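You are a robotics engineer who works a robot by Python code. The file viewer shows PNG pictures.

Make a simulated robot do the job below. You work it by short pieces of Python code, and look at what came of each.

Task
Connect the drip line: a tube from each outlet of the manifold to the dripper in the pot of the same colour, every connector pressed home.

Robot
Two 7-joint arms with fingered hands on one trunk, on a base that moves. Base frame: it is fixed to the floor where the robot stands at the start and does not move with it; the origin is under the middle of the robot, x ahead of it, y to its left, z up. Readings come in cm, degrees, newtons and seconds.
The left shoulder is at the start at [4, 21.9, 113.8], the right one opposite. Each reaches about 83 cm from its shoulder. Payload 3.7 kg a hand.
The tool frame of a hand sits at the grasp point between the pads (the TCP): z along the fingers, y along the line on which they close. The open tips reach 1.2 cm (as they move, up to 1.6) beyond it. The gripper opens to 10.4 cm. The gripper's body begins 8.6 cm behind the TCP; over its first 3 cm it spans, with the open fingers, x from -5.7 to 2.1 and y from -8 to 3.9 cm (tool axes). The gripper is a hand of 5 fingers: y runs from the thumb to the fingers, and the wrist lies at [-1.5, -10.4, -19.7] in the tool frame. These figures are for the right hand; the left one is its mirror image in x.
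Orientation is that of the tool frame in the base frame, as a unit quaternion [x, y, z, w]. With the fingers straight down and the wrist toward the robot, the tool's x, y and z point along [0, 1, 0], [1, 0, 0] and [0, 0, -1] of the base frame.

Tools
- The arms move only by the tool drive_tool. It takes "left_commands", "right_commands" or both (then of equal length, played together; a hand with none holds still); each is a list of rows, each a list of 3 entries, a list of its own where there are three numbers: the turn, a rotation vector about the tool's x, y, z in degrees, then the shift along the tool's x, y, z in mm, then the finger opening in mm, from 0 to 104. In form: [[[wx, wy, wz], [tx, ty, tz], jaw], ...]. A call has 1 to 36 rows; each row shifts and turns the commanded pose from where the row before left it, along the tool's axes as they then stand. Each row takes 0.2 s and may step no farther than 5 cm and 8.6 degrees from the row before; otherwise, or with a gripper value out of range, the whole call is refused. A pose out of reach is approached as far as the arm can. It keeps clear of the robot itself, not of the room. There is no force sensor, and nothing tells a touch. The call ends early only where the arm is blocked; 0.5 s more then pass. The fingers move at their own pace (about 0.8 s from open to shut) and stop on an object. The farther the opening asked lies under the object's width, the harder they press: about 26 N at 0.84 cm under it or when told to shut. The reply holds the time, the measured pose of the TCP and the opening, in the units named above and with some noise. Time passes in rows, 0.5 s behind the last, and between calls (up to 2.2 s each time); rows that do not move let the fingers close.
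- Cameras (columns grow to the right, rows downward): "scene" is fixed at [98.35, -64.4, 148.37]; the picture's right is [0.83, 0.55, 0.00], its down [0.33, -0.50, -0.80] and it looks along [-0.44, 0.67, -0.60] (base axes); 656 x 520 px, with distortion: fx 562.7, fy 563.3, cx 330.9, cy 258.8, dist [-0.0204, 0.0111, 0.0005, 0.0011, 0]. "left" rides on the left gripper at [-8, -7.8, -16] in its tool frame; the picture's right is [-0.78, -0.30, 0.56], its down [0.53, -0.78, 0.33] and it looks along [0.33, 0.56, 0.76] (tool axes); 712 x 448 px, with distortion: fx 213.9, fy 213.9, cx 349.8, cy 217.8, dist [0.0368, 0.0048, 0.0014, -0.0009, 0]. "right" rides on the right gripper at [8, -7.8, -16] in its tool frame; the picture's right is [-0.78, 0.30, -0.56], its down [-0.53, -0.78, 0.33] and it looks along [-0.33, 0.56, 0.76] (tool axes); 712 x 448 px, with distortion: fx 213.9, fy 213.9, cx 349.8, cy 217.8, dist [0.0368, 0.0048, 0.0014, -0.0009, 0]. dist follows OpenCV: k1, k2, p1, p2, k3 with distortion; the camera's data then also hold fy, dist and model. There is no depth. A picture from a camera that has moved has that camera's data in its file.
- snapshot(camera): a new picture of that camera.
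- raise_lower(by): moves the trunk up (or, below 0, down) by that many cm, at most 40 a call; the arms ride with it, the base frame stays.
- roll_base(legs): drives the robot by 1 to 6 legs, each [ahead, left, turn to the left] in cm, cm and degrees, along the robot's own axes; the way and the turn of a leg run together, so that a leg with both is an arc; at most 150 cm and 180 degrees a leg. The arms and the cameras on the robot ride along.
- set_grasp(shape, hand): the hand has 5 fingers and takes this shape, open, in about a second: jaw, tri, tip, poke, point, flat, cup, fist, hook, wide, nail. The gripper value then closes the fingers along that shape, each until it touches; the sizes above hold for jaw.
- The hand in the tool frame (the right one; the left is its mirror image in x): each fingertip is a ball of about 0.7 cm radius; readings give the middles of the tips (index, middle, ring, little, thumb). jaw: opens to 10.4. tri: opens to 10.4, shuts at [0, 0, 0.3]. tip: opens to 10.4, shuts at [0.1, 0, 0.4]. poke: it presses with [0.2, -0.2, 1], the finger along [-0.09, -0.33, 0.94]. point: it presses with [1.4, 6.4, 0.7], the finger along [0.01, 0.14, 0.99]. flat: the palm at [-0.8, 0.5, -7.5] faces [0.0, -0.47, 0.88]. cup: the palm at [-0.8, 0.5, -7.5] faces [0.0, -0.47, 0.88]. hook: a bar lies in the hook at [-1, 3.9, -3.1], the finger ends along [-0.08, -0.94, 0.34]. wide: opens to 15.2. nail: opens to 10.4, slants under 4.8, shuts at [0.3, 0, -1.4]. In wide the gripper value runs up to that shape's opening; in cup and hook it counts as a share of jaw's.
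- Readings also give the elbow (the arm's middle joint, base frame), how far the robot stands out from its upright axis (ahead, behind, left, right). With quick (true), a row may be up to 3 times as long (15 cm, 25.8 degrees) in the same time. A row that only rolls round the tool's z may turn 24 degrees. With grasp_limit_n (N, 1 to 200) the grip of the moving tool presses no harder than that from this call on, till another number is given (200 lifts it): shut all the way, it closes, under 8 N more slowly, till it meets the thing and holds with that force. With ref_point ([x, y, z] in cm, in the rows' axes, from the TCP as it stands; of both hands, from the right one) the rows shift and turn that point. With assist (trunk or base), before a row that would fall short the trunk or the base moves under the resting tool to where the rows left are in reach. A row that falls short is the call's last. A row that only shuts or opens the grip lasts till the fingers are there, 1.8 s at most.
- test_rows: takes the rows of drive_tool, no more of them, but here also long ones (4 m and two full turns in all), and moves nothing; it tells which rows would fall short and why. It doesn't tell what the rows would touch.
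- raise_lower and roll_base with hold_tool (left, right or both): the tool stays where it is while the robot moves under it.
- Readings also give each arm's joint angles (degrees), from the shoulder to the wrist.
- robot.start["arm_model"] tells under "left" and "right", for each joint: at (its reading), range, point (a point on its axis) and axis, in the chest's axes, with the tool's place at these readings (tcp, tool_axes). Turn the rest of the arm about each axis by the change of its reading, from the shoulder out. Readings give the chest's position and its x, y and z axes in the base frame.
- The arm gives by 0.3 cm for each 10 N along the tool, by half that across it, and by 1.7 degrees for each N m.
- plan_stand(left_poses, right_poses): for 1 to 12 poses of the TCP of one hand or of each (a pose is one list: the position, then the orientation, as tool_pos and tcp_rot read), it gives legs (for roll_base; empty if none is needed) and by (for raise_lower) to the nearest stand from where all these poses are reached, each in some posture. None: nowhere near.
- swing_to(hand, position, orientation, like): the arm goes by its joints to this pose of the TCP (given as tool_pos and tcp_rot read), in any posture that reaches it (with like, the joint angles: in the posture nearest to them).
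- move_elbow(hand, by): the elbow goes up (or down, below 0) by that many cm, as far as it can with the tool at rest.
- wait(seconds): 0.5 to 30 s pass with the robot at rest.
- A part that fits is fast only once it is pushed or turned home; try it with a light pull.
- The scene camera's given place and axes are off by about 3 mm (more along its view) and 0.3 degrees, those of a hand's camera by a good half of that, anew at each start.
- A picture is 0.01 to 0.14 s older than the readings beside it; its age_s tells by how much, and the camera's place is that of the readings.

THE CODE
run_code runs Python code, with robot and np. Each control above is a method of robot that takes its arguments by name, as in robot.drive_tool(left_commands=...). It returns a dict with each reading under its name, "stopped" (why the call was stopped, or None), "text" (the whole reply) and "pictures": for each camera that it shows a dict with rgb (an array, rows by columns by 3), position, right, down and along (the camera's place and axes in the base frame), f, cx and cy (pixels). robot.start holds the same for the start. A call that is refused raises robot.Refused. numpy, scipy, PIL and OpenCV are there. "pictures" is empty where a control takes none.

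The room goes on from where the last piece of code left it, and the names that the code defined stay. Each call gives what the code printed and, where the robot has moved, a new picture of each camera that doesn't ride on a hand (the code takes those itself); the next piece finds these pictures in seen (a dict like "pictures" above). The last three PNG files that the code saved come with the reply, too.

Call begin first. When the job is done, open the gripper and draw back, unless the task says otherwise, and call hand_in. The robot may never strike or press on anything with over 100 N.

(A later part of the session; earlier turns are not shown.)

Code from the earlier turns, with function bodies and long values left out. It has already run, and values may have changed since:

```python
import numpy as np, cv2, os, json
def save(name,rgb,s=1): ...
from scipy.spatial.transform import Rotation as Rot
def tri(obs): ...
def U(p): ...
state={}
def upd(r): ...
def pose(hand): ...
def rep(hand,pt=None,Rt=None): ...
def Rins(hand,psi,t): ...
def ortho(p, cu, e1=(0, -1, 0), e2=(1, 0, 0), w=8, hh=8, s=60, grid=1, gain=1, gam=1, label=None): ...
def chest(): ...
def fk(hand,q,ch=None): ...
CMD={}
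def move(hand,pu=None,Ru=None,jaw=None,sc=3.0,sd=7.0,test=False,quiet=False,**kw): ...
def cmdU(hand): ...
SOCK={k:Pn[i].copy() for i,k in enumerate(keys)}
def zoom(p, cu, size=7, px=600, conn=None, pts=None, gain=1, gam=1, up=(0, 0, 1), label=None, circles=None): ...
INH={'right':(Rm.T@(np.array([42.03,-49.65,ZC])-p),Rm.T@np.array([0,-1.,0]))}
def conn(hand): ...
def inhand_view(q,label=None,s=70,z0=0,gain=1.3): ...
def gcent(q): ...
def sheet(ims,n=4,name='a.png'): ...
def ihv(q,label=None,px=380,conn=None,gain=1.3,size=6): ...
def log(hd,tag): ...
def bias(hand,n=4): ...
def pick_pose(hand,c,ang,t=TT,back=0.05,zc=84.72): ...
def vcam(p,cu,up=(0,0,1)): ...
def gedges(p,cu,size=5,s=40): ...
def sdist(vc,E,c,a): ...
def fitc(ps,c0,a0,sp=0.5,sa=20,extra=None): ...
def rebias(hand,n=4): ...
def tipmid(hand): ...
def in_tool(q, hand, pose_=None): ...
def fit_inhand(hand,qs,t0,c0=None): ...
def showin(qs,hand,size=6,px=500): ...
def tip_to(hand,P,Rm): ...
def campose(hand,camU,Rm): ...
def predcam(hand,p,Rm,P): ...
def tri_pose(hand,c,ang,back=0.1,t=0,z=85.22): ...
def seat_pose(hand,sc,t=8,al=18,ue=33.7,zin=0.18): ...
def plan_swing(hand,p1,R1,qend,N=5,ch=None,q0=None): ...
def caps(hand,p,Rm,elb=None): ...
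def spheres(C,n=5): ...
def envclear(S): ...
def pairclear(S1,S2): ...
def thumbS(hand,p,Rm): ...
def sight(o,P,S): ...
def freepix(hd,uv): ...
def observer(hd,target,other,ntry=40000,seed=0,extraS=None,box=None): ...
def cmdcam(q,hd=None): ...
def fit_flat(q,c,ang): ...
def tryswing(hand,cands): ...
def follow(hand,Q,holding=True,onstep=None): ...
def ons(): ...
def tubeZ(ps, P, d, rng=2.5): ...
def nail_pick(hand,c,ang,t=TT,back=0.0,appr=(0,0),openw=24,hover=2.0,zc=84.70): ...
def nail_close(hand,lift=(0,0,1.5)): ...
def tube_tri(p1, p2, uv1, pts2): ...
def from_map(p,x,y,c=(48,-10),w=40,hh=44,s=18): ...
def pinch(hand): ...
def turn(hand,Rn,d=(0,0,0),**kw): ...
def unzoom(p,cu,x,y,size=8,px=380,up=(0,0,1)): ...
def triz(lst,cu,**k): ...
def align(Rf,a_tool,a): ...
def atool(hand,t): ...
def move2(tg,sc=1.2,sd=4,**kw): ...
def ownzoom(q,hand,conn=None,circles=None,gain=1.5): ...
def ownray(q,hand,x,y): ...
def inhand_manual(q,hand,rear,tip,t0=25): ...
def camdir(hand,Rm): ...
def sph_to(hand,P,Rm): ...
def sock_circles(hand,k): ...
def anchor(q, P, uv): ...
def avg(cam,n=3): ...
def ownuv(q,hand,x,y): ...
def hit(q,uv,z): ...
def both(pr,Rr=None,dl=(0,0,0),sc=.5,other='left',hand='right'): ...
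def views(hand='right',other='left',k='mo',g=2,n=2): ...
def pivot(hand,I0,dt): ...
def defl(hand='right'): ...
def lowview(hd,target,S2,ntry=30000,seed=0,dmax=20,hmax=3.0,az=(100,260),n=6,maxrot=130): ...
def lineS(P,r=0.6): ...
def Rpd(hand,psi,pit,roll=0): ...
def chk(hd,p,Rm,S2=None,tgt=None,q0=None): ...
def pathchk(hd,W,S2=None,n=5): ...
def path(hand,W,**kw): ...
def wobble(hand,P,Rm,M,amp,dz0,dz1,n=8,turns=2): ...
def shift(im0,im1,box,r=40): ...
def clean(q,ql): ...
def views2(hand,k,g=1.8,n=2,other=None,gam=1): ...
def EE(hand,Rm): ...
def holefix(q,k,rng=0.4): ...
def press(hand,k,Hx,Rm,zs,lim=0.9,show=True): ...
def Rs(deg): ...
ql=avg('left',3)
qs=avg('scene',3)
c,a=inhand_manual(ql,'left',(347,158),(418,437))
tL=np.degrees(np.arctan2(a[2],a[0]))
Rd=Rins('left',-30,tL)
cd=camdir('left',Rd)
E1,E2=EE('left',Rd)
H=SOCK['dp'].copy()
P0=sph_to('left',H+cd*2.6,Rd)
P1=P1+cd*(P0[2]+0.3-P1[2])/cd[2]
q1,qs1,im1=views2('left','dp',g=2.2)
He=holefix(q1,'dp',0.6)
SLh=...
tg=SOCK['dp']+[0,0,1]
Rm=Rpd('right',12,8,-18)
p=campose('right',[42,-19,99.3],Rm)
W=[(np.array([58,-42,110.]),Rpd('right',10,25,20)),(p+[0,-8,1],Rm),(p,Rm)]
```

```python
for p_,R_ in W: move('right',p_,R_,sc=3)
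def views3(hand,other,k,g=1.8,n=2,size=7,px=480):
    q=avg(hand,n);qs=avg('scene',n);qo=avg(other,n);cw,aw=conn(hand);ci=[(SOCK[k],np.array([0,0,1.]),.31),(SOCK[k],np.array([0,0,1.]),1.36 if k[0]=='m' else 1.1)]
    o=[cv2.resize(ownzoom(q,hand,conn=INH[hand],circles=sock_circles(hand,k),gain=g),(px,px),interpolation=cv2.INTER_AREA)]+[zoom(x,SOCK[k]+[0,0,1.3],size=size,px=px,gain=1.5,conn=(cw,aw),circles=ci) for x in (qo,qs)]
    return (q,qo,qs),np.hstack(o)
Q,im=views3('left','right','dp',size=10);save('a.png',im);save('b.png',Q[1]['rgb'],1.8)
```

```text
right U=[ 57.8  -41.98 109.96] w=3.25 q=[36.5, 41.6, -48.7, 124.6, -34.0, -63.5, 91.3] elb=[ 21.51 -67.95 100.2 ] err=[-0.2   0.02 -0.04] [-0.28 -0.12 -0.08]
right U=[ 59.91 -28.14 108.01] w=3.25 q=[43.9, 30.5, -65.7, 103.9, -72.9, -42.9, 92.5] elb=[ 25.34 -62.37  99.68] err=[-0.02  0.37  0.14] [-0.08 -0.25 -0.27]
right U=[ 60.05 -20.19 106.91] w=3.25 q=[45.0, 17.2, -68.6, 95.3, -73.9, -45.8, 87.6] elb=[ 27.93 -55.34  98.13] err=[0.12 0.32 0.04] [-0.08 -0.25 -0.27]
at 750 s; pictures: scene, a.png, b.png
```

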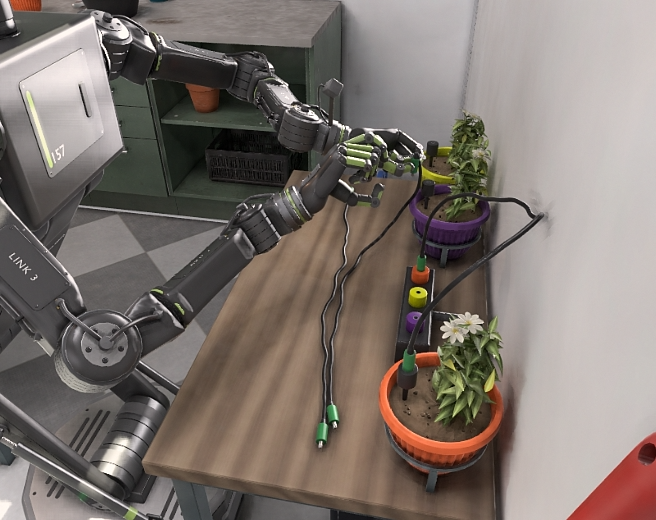

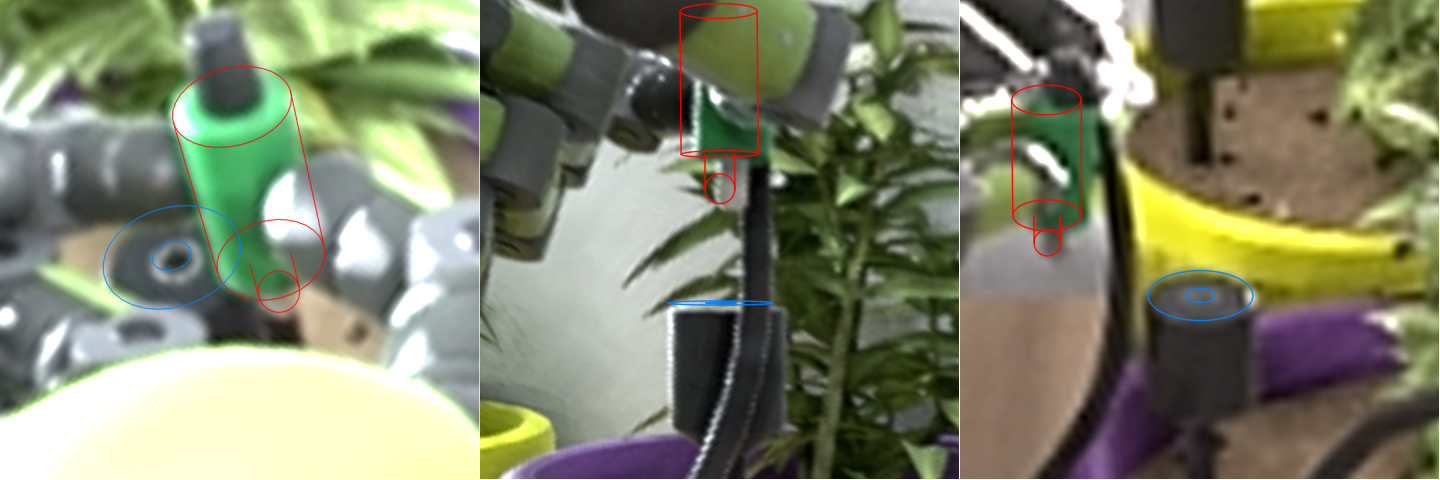

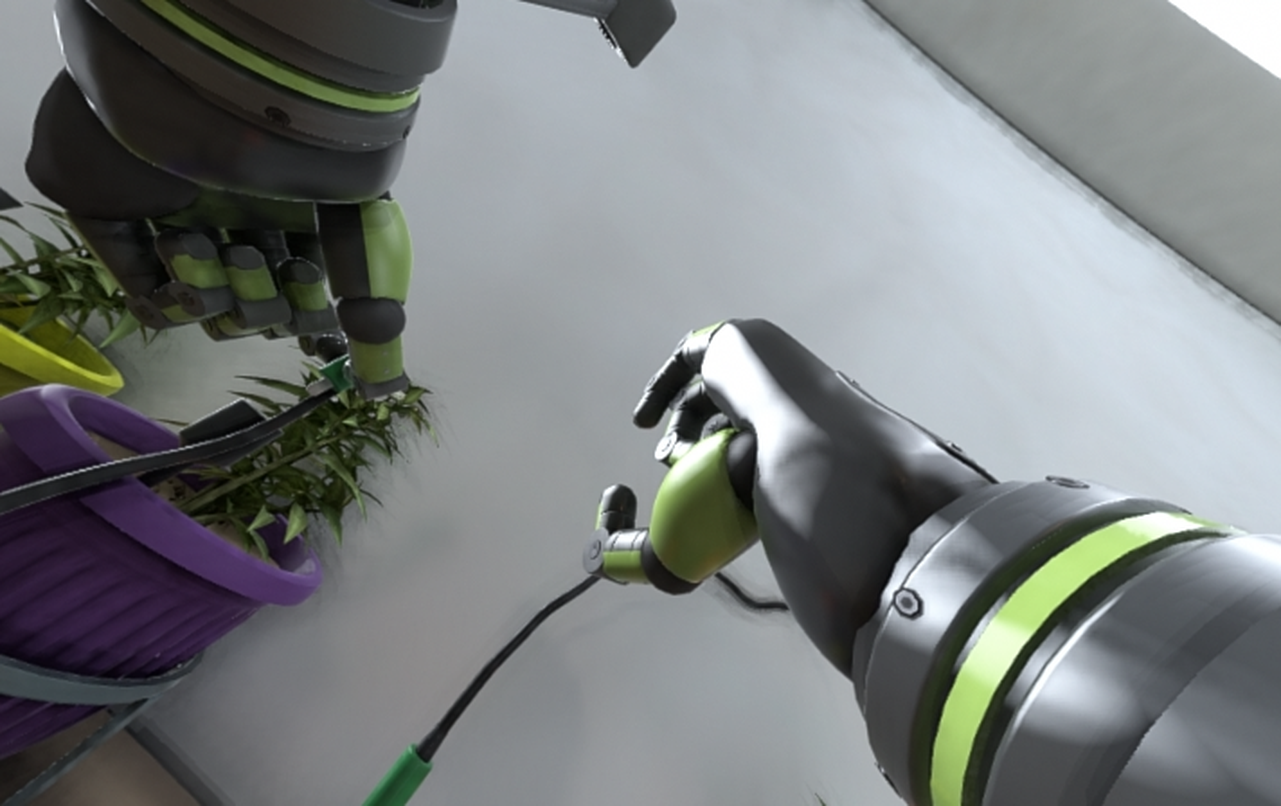

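```python
move('left',sph_to('left',He+[-1.5,-3.2,2.6],Rd),Rd,sc=.7,quiet=True)
move('left',sph_to('left',He+[0.6,-3.2,2.6],Rd),Rd,sc=.7,quiet=True)
Q,im0=views3('left','right','dp',size=12)
move('left',sph_to('left',He+[0,0.0,2.0],Rd),Rd,sc=.6)
Q,im=views3('left','right','dp',size=12);save('a.png',np.vstack([im0,im]));save('b.png',Q[1]['rgb'],1.8)
```

```text
left U=[ 67.03  -5.62 101.31] w=0.66 q=[55.1, 43.0, -65.3, 100.9, -3.3, -63.3, 153.0] elb=[ 25.35  16.24 106.33] err=[-0.02 -0.07  0.08] [0.13 0.05 0.13]
at 754 s; pictures: scene, a.png, b.png
```

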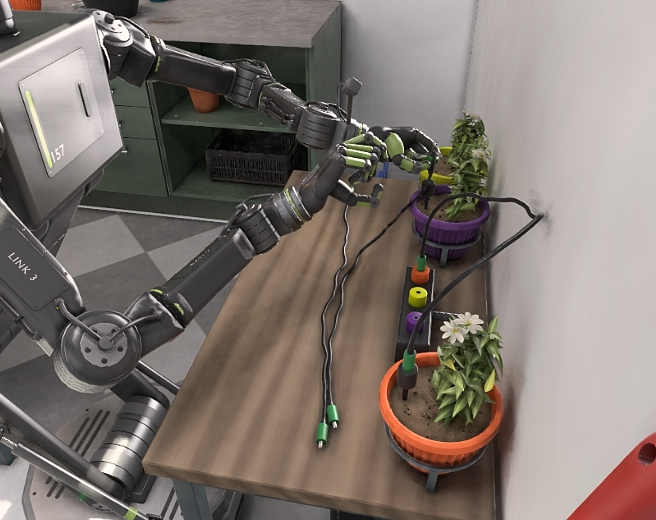

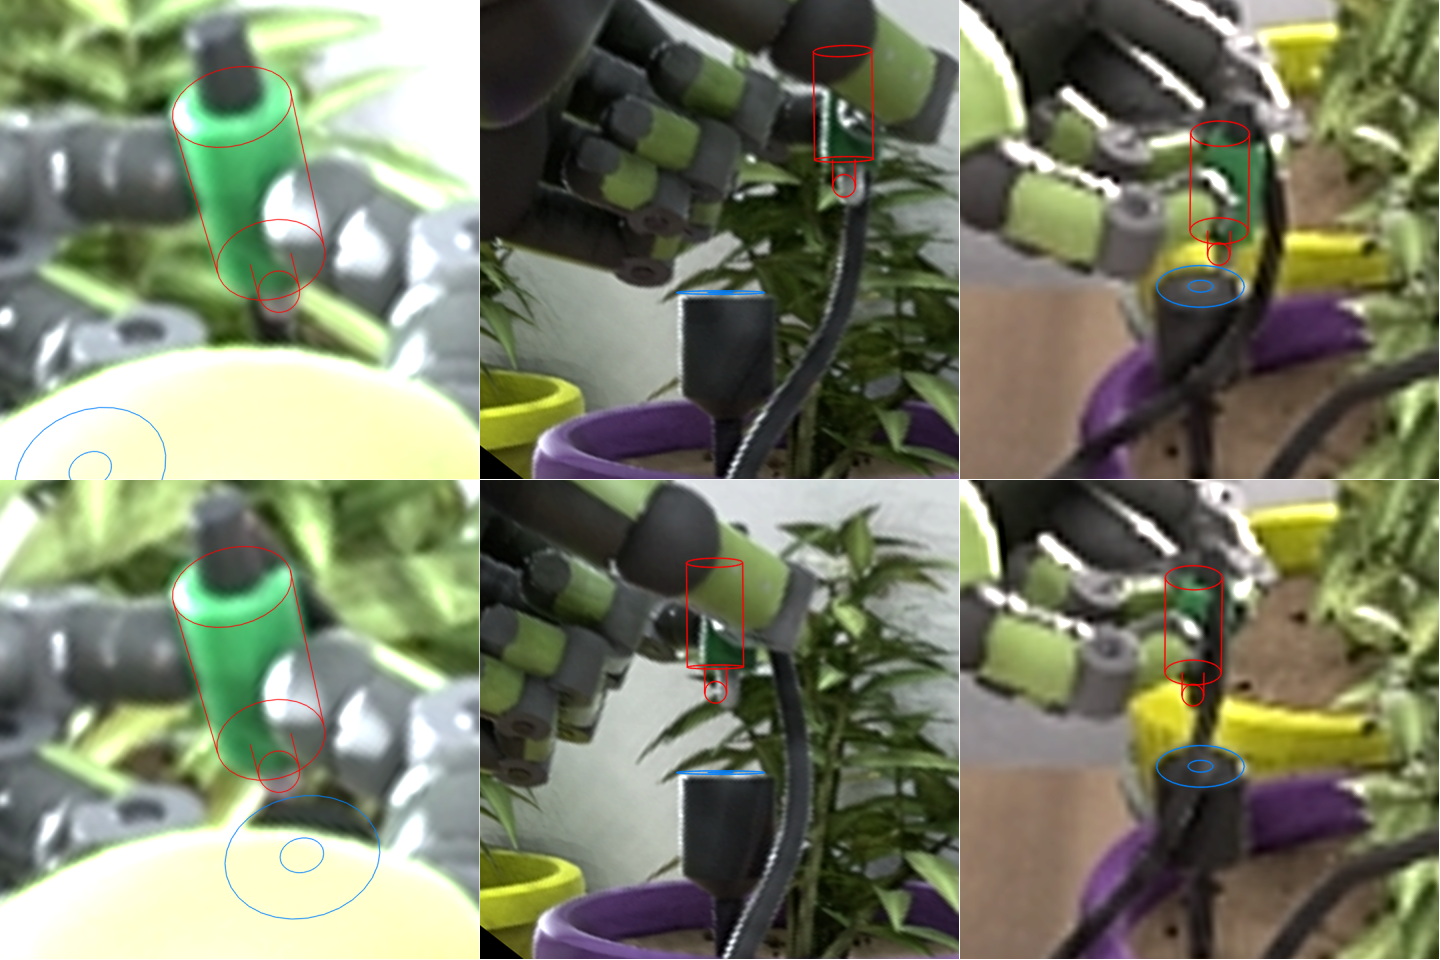

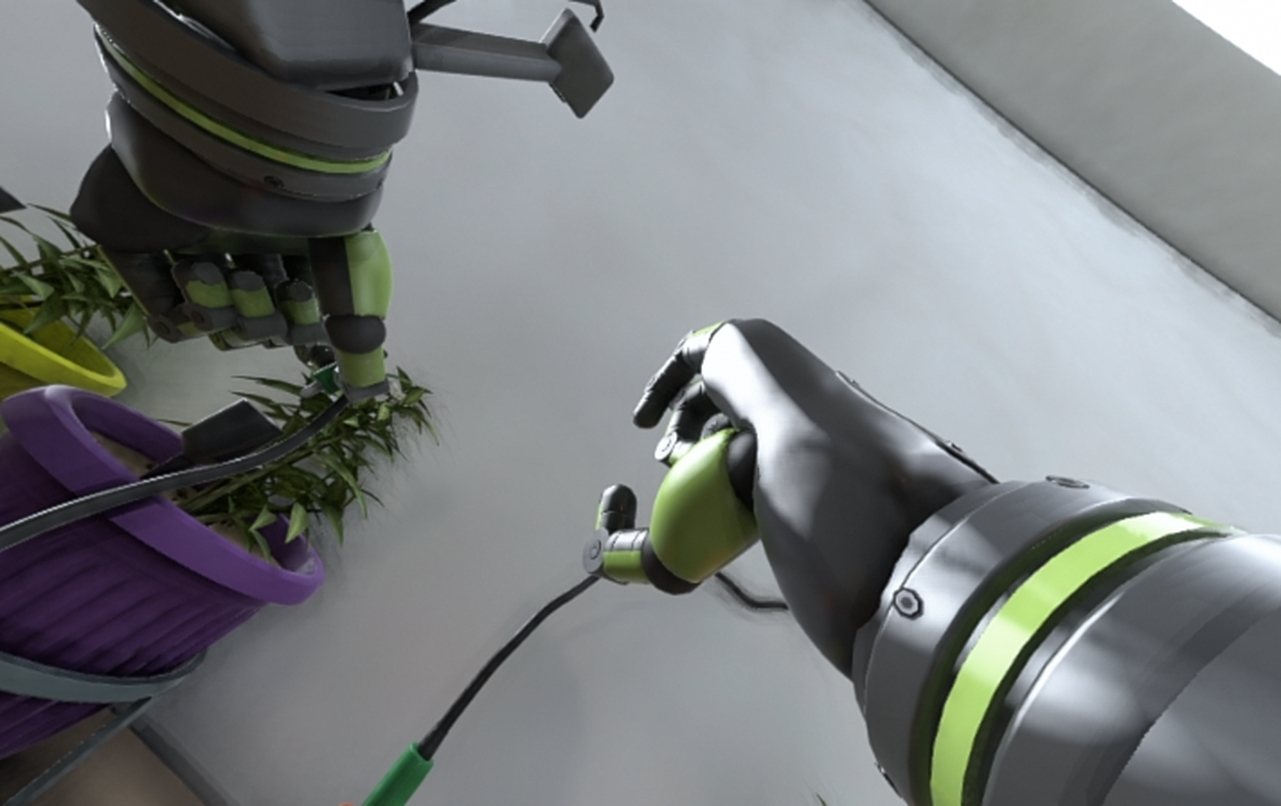

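```python
move('left',sph_to('left',He+[0,0,1.1],Rd),Rd,sc=.4,quiet=True)
F1=fk('left',np.array(state['left_joint angles']))[0]-cmdU('left')[0]
move('left',sph_to('left',He+[0,0,0.5],Rd),Rd,sc=.3)
F2=fk('left',np.array(state['left_joint angles']))[0]-cmdU('left')[0];FK0=(F1+F2)/2;print(F1,F2)
Q,im=views3('left','right','dp',size=5,n=3);save('a.png',im)
save('b.png',np.hstack([ownzoom(Q[0],'left',gain=2.2),zoom(Q[1],SOCK['dp']+[0,0,.5],size=4,px=720,gain=1.8)]))
```

```text
left U=[67.06 -5.54 99.68] w=0.65 q=[52.0, 42.1, -63.4, 99.7, -5.6, -61.8, 152.8] elb=[ 24.96  15.74 105.12] err=[ 0.    0.01 -0.05] [0.19 0.02 0.04]
[-0.19 -0.14  0.24] [-0.1   0.07  0.03]
at 756 s; pictures: scene, a.png, b.png
```

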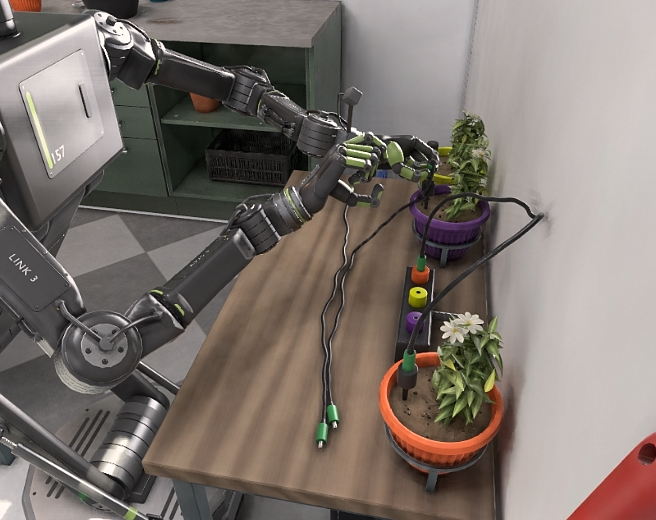

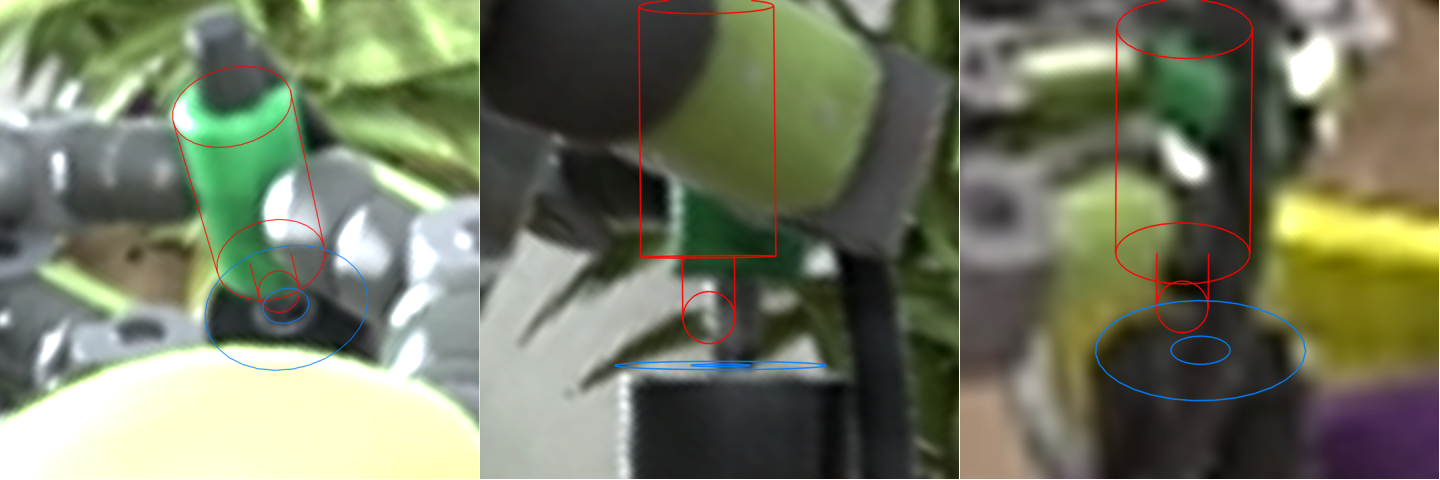

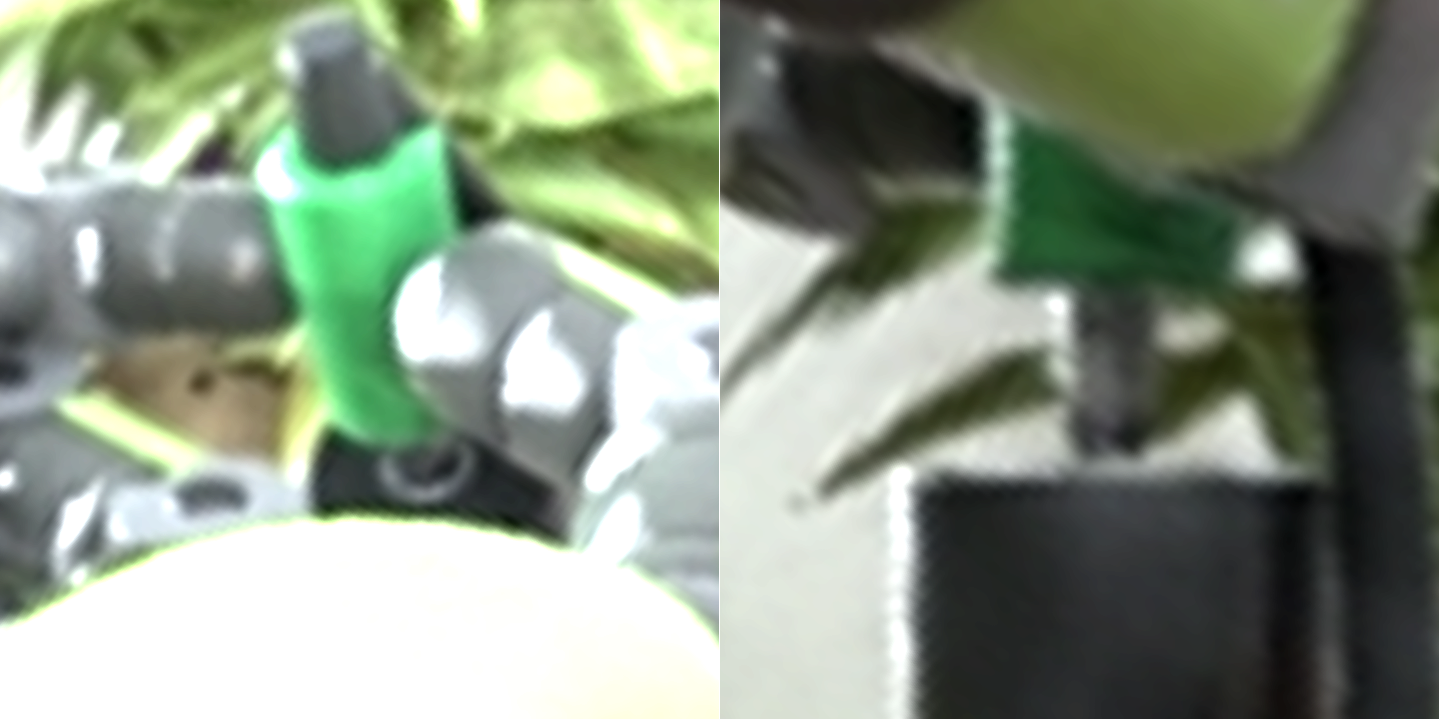

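```python
def sideim(other,k,label=None,size=3.6,px=288,n=1,gain=1.8):
    return zoom(avg(other,n),SOCK[k]+[0,0,.6],size=size,px=px,gain=gain,label=label)
def press2(hand,other,k,Hx,Rm,zs,lim=0.9):
    out=[]
    for z in zs:
        move(hand,sph_to(hand,Hx+[0,0,z],Rm),Rm,sc=.1,quiet=True)
        pf=fk(hand,np.array(state[hand+'_joint angles']))[0]-FK0;pc,Rc=cmdU(hand);pm=U(pose(hand)[0]);d=0.5*(pf-pc)+0.5*(pm-pc)
        print('cmd %.2f defl'%z,d,'sphere depth %.2f'%(z+d[2]),'w',state[hand+'_width'])
        out.append(sideim(other,k,'%.2f'%z))
        if d[2]>lim: break
    return out,d
o,d=press2('left','right','dp',He,Rd,[0.2,-0.05,-0.3,-0.55,-0.75]);sheet(o,5)
```

```text
cmd 0.20 defl [-0.04 -0.16 -0.08] sphere depth 0.12 w 0.6
cmd -0.05 defl [ 0.04 -0.08  0.16] sphere depth 0.11 w 0.52
cmd -0.30 defl [ 0.04 -0.14  0.35] sphere depth 0.05 w 0.52
cmd -0.55 defl [-0.01 -0.15  0.55] sphere depth 0.00 w 0.52
cmd -0.75 defl [-0.01 -0.1   0.82] sphere depth 0.07 w 0.52
at 761 s; pictures: scene, a.png
```

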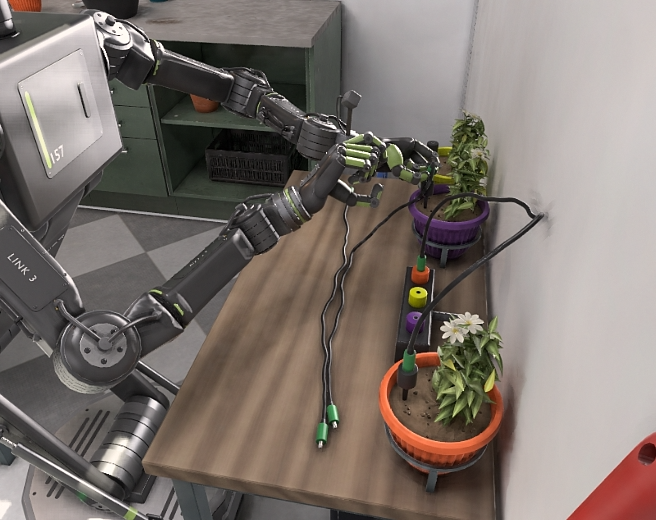

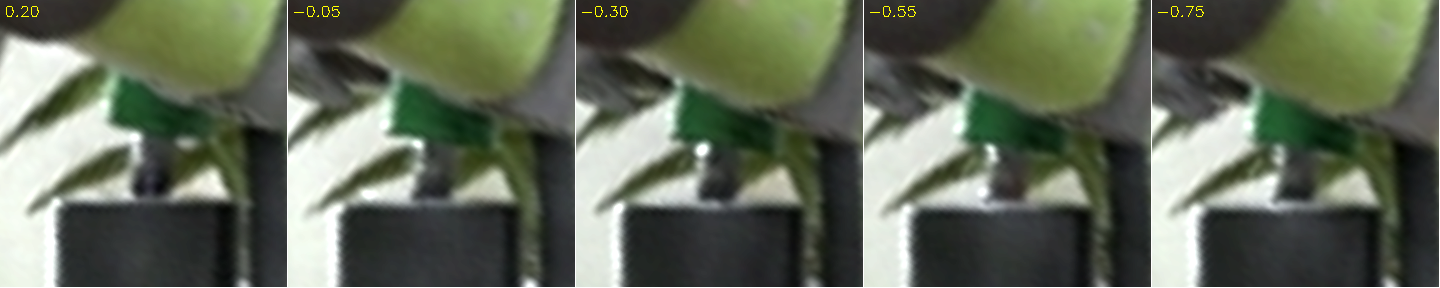

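```python
Q0,im0=views3('left','right','dp',size=5,n=2)
move('left',sph_to('left',He+[0,0,-0.05],Rd),Rd,sc=.2)
Q,im=views3('left','right','dp',size=5,n=3);save('a.png',np.vstack([im0,im]))
save('b.png',np.hstack([ownzoom(Q[0],'left',gain=2.2,conn=INH['left']),zoom(Q[1],SOCK['dp']+[0,0,.5],size=4,px=720,gain=1.8)]));print(state['left_fingertips'])
```

```text
left U=[67.04 -5.62 99.27] w=0.52 q=[51.3, 41.8, -63.0, 99.4, -6.1, -61.5, 152.9] elb=[ 25.11  15.63 104.4 ] err=[-0.01 -0.07  0.09] [-0.05  0.24  0.1 ]
[[-0.41, 0.94, -1.33], [0.91, -0.19, -5.84], [2.46, -0.44, -6.49], [3.66, -0.53, -7.14], [-0.26, -1.32, -1.48]]
at 762 s; pictures: scene, a.png, b.png
```

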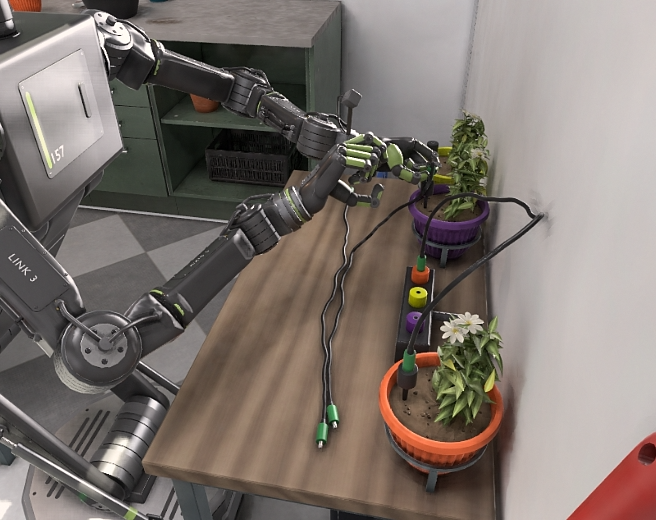

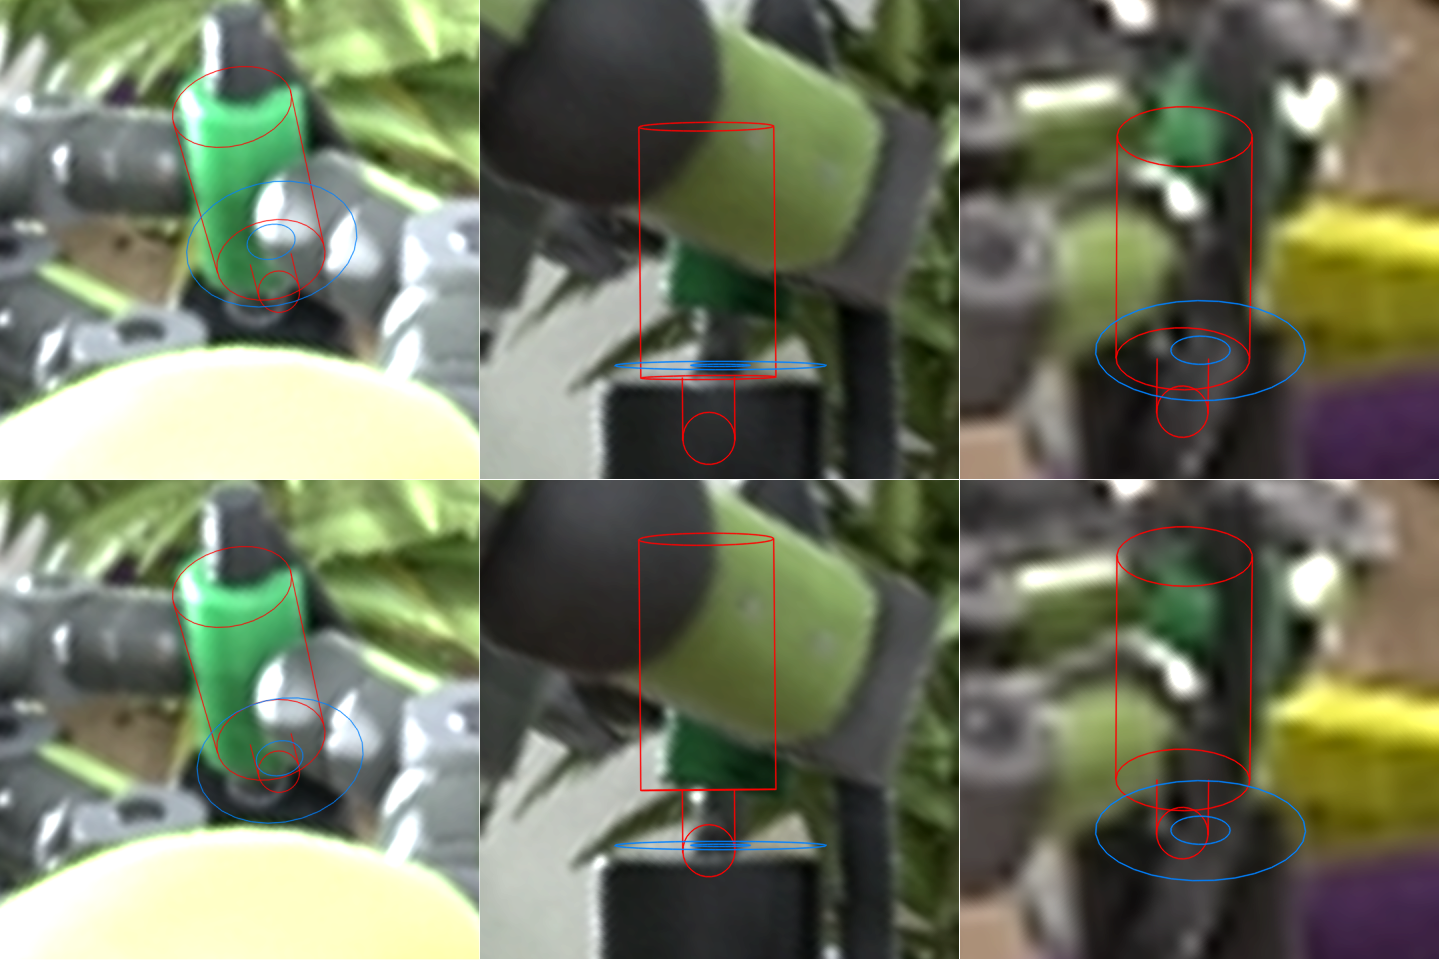

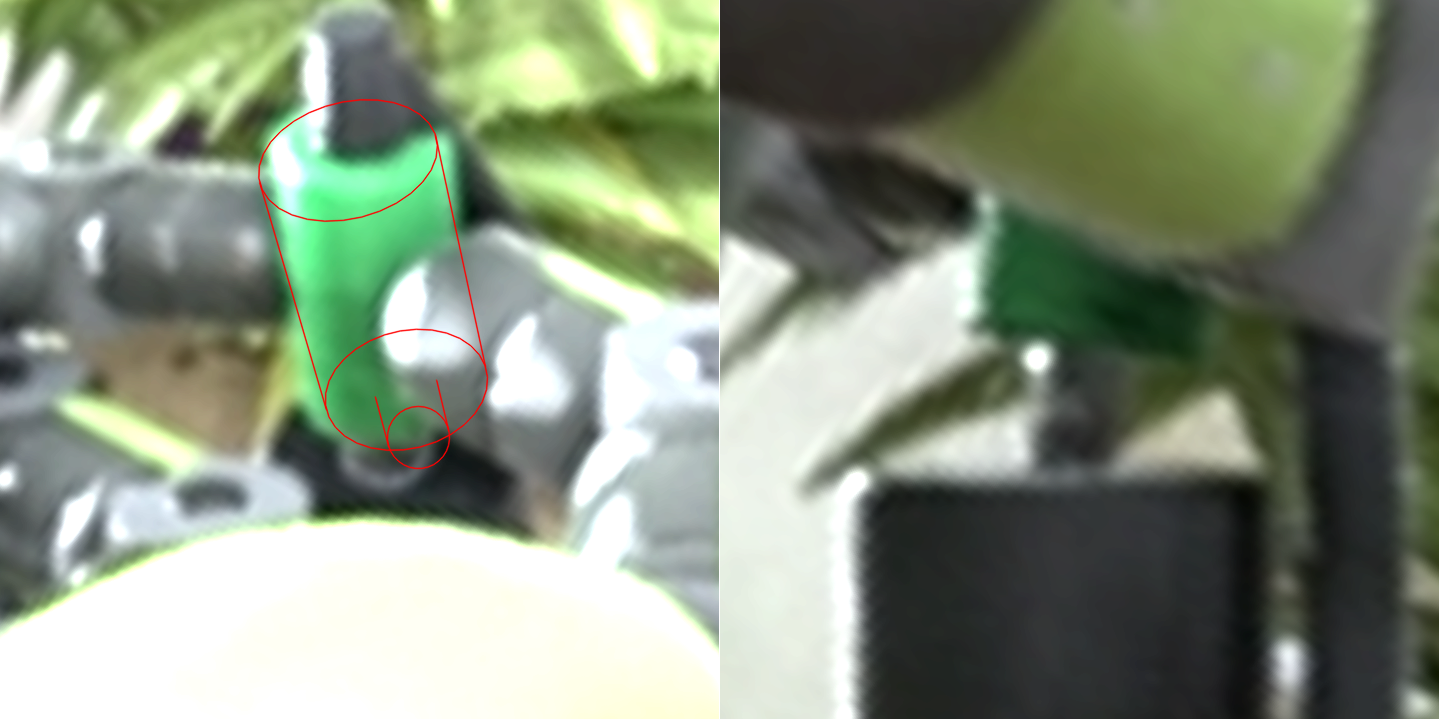

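```python
qn=avg('scene',4)
A=[zoom(x,[70,-5.3,93],size=24,px=600,gain=1.6) for x in (qs,qn)]
d=np.clip(np.abs(A[0].astype(int)-A[1])*3,0,255).astype(np.uint8)
save('a.png',np.hstack(A+[d]),0.85)
print(state['robot x, y, heading'],chest()[0]);rep('right',*CMD['right'])
print(shift(A[0],A[1],(150,300,450,430),10),shift(A[0],A[1],(200,440,420,560),10))
```

```text
[11.78, -23.83, 23.4] [  1.41 -26.03 119.27]
right U=[ 59.89 -20.19 106.97] w=3.25 q=[45.0, 17.1, -68.5, 95.4, -73.7, -45.7, 87.4] elb=[ 27.53 -55.44  97.92] err=[-0.03  0.32  0.1 ] [-0.06 -0.12 -0.19]
(-2, -2) (0, 0)
at 762 s; pictures: a.png
```

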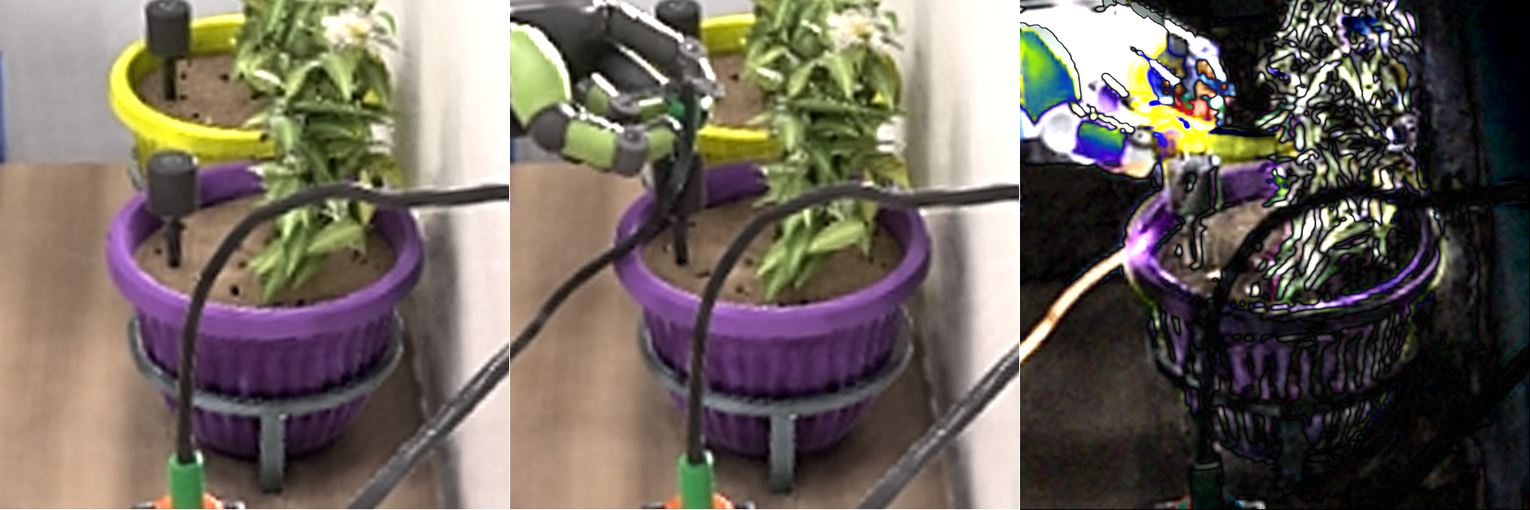

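```python
p0,_=cmdU('left');yv=Rd[:,1]
Mh=np.array([65.9,-5.05,98.2])
Rr=Rot.from_rotvec(np.radians(3)*np.cross([0,0,1.],yv)).as_matrix();print(Rr@[0,0,1.],yv)
Rd2=Rr@Rd;pin=p0+Rd@np.array([-0.33,-0.2,-1.4])
P2=pin+[-0.24,0.30,0.1]-Rd2@np.array([-0.33,-0.2,-1.4])
move('left',P2,Rd2,sc=.1,sd=1)
Q,im=views3('left','right','dp',size=7,n=3);save('a.png',im)
save('b.png',np.hstack([ownzoom(Q[0],'left',gain=2.2,conn=INH['left']),zoom(Q[1],SOCK['dp']+[0,0,2],size=7,px=720,gain=1.8)]));print(state['left_fingertips'])
```

```text
[0.03 0.05 1.  ] [0.5  0.87 0.  ]
left U=[66.82 -5.43 99.3 ] w=0.52 q=[51.0, 42.6, -62.0, 100.2, -3.3, -61.0, 153.1] elb=[ 24.89  16.34 104.84] err=[ 0.03 -0.14  0.03] [ 0.04 -0.08 -0.13]
[[-0.46, 0.99, -1.13], [0.91, -0.19, -5.84], [2.46, -0.44, -6.49], [3.66, -0.53, -7.14], [-0.2, -1.15, -1.49]]
at 763 s; pictures: scene, a.png, b.png
```

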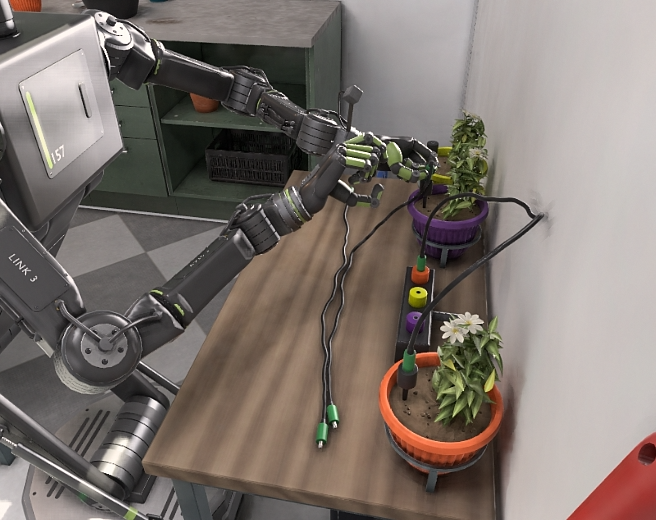

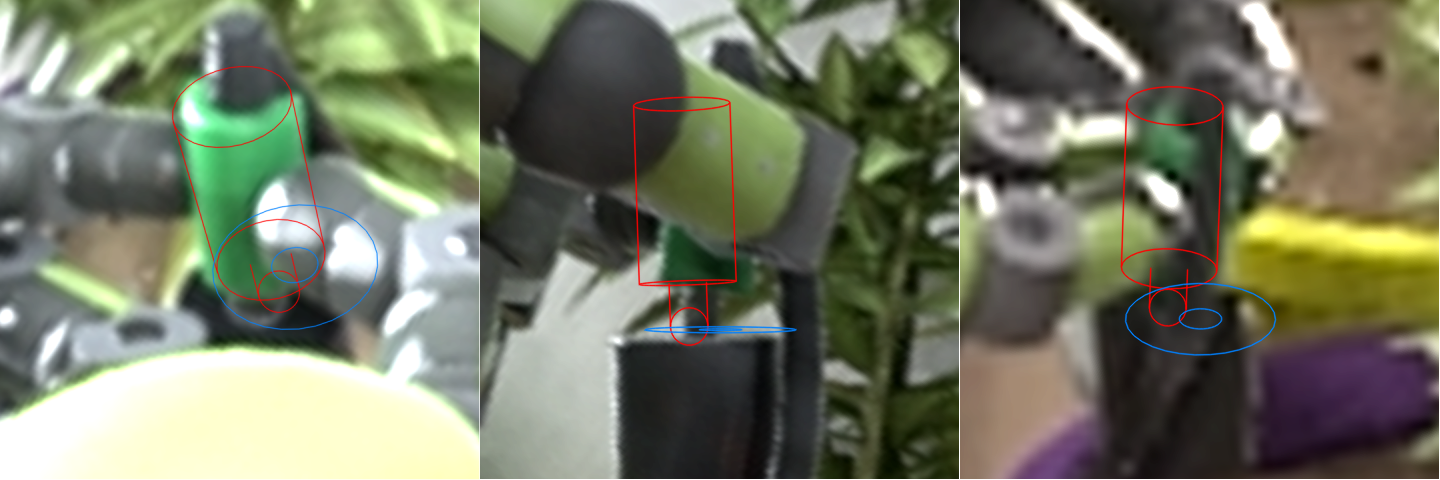

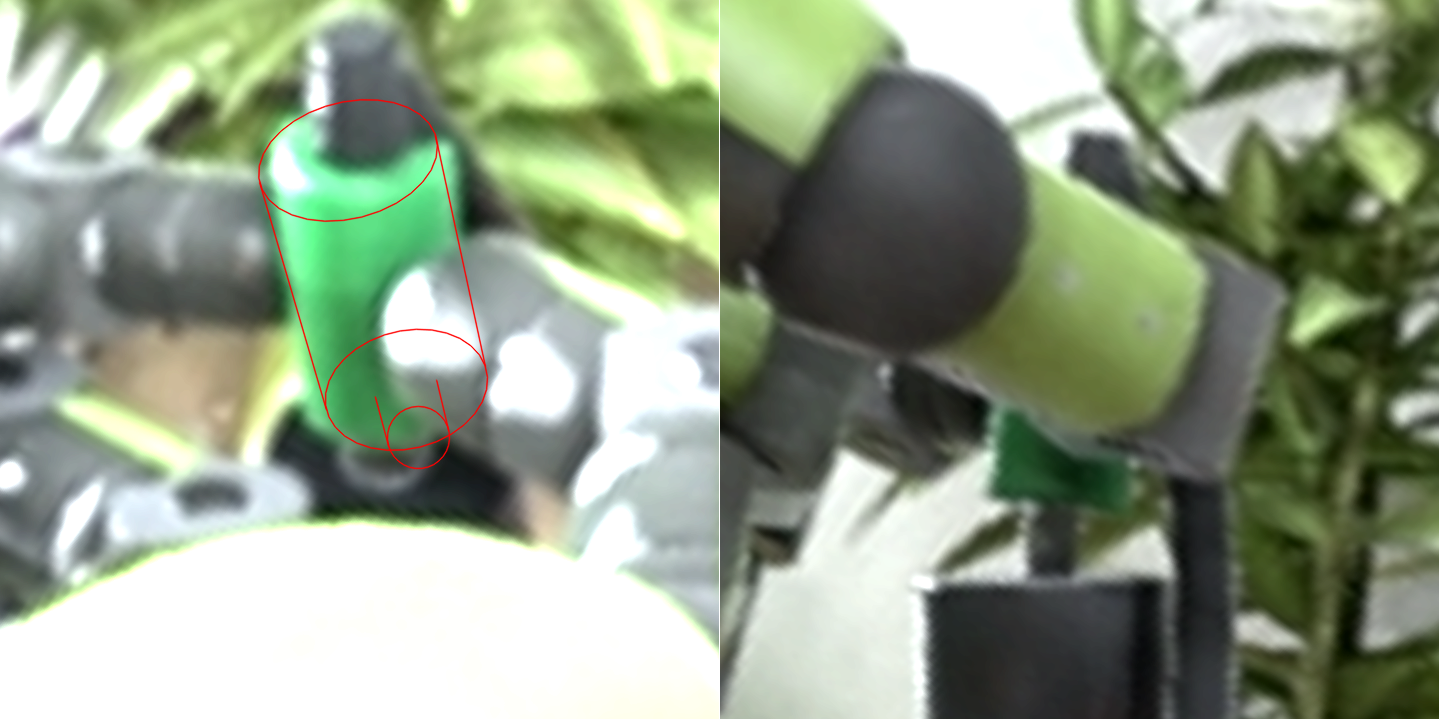

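```python
p0,_=cmdU('left')
move('left',p0+[0.12,-0.15,0.1],Rd2,sc=.1,quiet=True)
move('left',p0+[0.2,-0.25,1.2],Rd,sc=.3,sd=1)
upd(robot.wait(seconds=1.5))
Q,im=views3('left','right','dp',size=7,n=3);save('a.png',im)
save('b.png',np.hstack([ownzoom(Q[0],'left',gain=2.2,conn=INH['left']),zoom(Q[1],SOCK['dp']+[0,0,2.5],size=7,px=720,gain=1.8)]));print(state['left_fingertips'],state['left_width'])
```

```text
left U=[ 66.95  -5.65 100.38] w=0.5 q=[52.0, 42.3, -62.1, 100.7, -4.2, -62.5, 151.0] elb=[ 25.03  15.95 104.9 ] err=[-0.04 -0.11 -0.09] [0.07 0.36 0.  ]
[[-0.26, 1.05, -1.28], [0.91, -0.19, -5.84], [2.53, -0.35, -6.61], [3.66, -0.53, -7.14], [-0.16, -1.38, -1.46]] 0.5
at 766 s; pictures: scene, a.png, b.png
```

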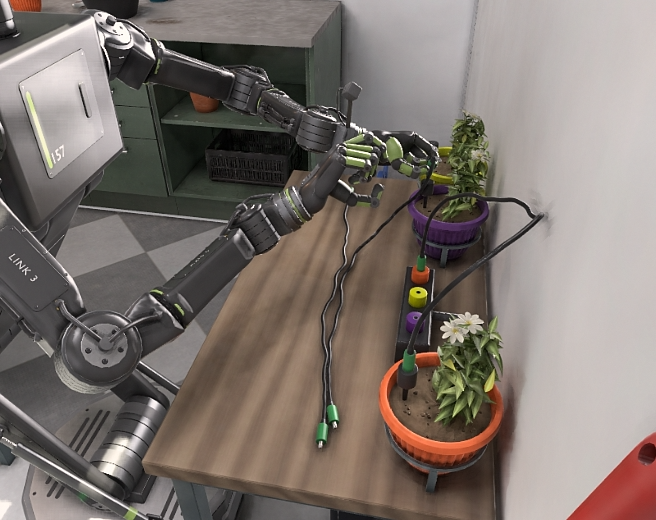

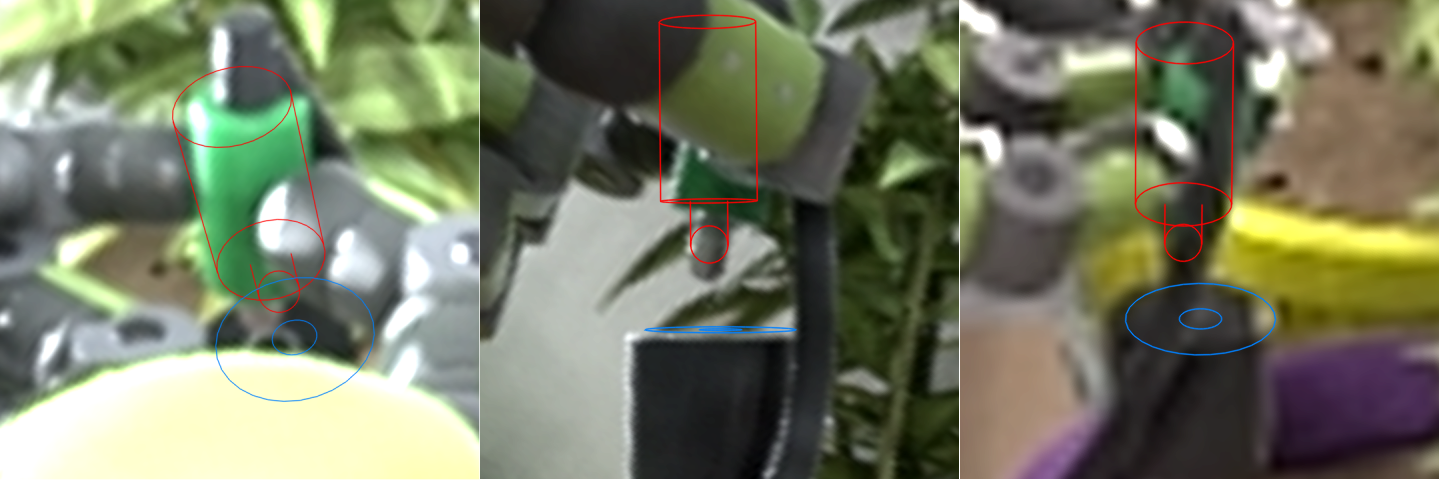

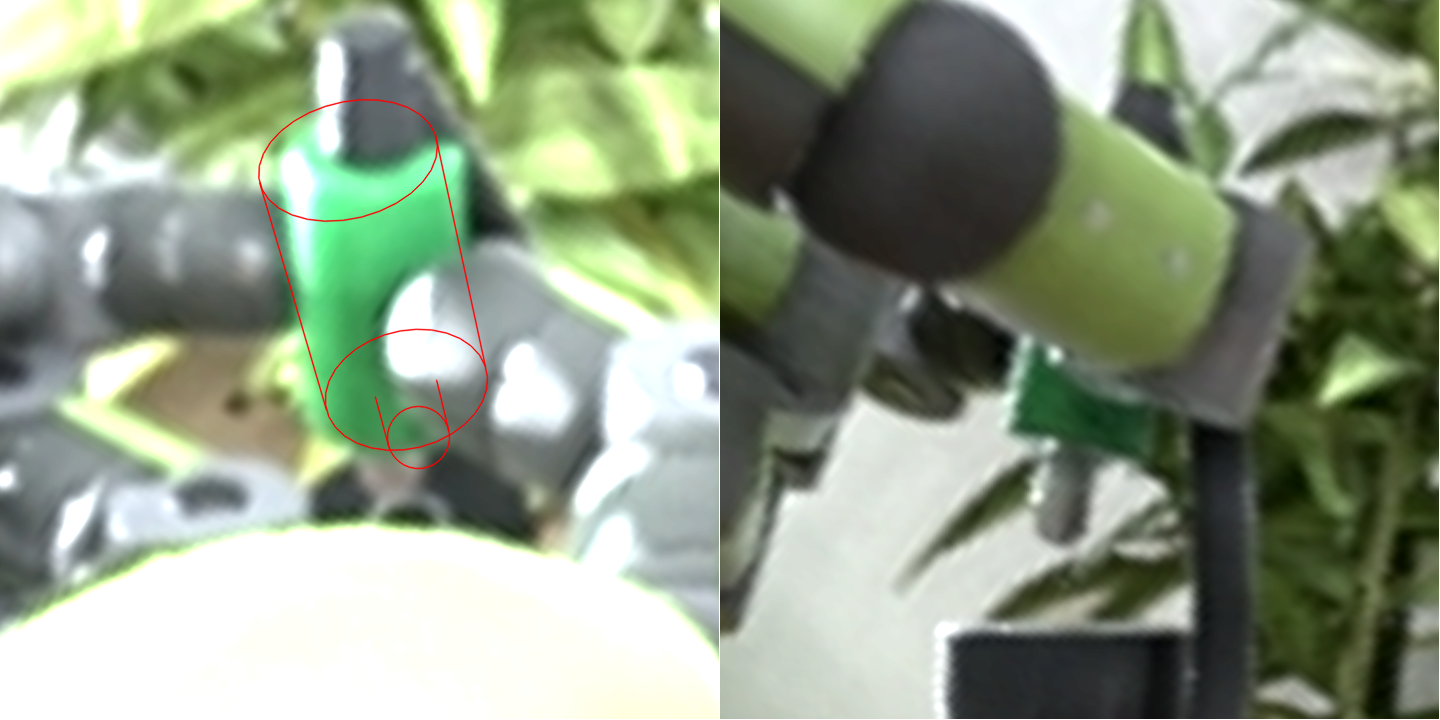

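```python
qL,qR,qS=Q
# anchor the observer on the sleeve seen earlier: use raw triangulation only for the direction
cz=SOCK['dp']+[0,0,2.5]
def tri2(own,obs):
    X,e=tri([(qL,*ownuv(qL,'left',*own)),(qR,*unzoom(qR,cz,obs[0]-720,obs[1],size=7,px=720))]);return U(X),e
Pp,e1_=tri2((388,468),(1060,517));Pb,e2_=tri2((362,38),(1145,92));print(Pp,e1_,Pb,e2_,np.linalg.norm(Pp-Pb))
aw=(Pp-Pb)/np.linalg.norm(Pp-Pb);p,Rm=cmdU('left');print('axis',aw,'tool',Rm.T@aw,Rm.T@(Pp-1.93*aw-p))
c,a=inhand_manual(qL,'left',(372,150),(388,468))
```

```text
[66.01 -5.05 99.13] [0.13, 0.13] [ 66.71  -5.6  103.3 ] [0.14, 0.14] 4.267614762291914
axis [-0.16  0.13 -0.98] tool [0.99 0.03 0.17] [-0.26 -0.13 -0.85]
in hand [-0.39 -0.27 -1.3 ] [0.98 0.04 0.18] t=10.5 res [-0.15  1.06  0.14 -0.94  0.74]
at 766 s; pictures: none, as the robot has not moved
```

```python
a=np.array([0.984,0.035,0.175]);a/=np.linalg.norm(a);INH['left']=(c,a)
def Raim(R0,a,want):
    want=np.array(want,float);want/=np.linalg.norm(want);v=R0@a;ax=np.cross(v,want);s=np.linalg.norm(ax)
    return Rot.from_rotvec(ax/s*np.arcsin(s)).as_matrix()@R0
Rd3=Raim(Rins('left',-30,10),a,[0.025,0,-1])
He2=He+[-0.15,0.21,0]
move('left',sph_to('left',He2+[0,0,1.1],Rd3),Rd3,sc=.4,sd=2)
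move('left',sph_to('left',He2+[0,0,0.6],Rd3),Rd3,sc=.3,sd=2)
Q,im=views3('left','right','dp',size=7,n=3);save('a.png',im)
save('b.png',np.hstack([ownzoom(Q[0],'left',gain=2.2,conn=INH['left']),zoom(Q[1],SOCK['dp']+[0,0,2],size=7,px=720,gain=1.8)]));print(state['left_fingertips'],state['left_width'])
save('c.png',zoom(Q[1],SOCK['dp']+[-2,2,-2],size=16,px=640,gain=1.8))
```

```text
left U=[ 67.02  -5.67 100.5 ] w=0.5 q=[37.6, 37.0, -47.7, 98.8, -21.3, -52.6, 157.8] elb=[22.2  13.87 99.27] err=[ 0.03 -0.21 -0.13] [ 0.19  0.37 -0.09]
left U=[ 66.98  -5.46 100.07] w=0.5 q=[34.9, 35.1, -43.9, 98.4, -22.1, -51.1, 155.0] elb=[21.49 12.98 98.14] err=[-0.01  0.01 -0.06] [ 0.16  0.31 -0.09]
[[-0.26, 1.05, -1.28], [0.91, -0.19, -5.84], [2.53, -0.35, -6.61], [3.66, -0.53, -7.14], [-0.17, -1.3, -1.52]] 0.5
at 769 s; pictures: scene, a.png, b.png, c.png
```

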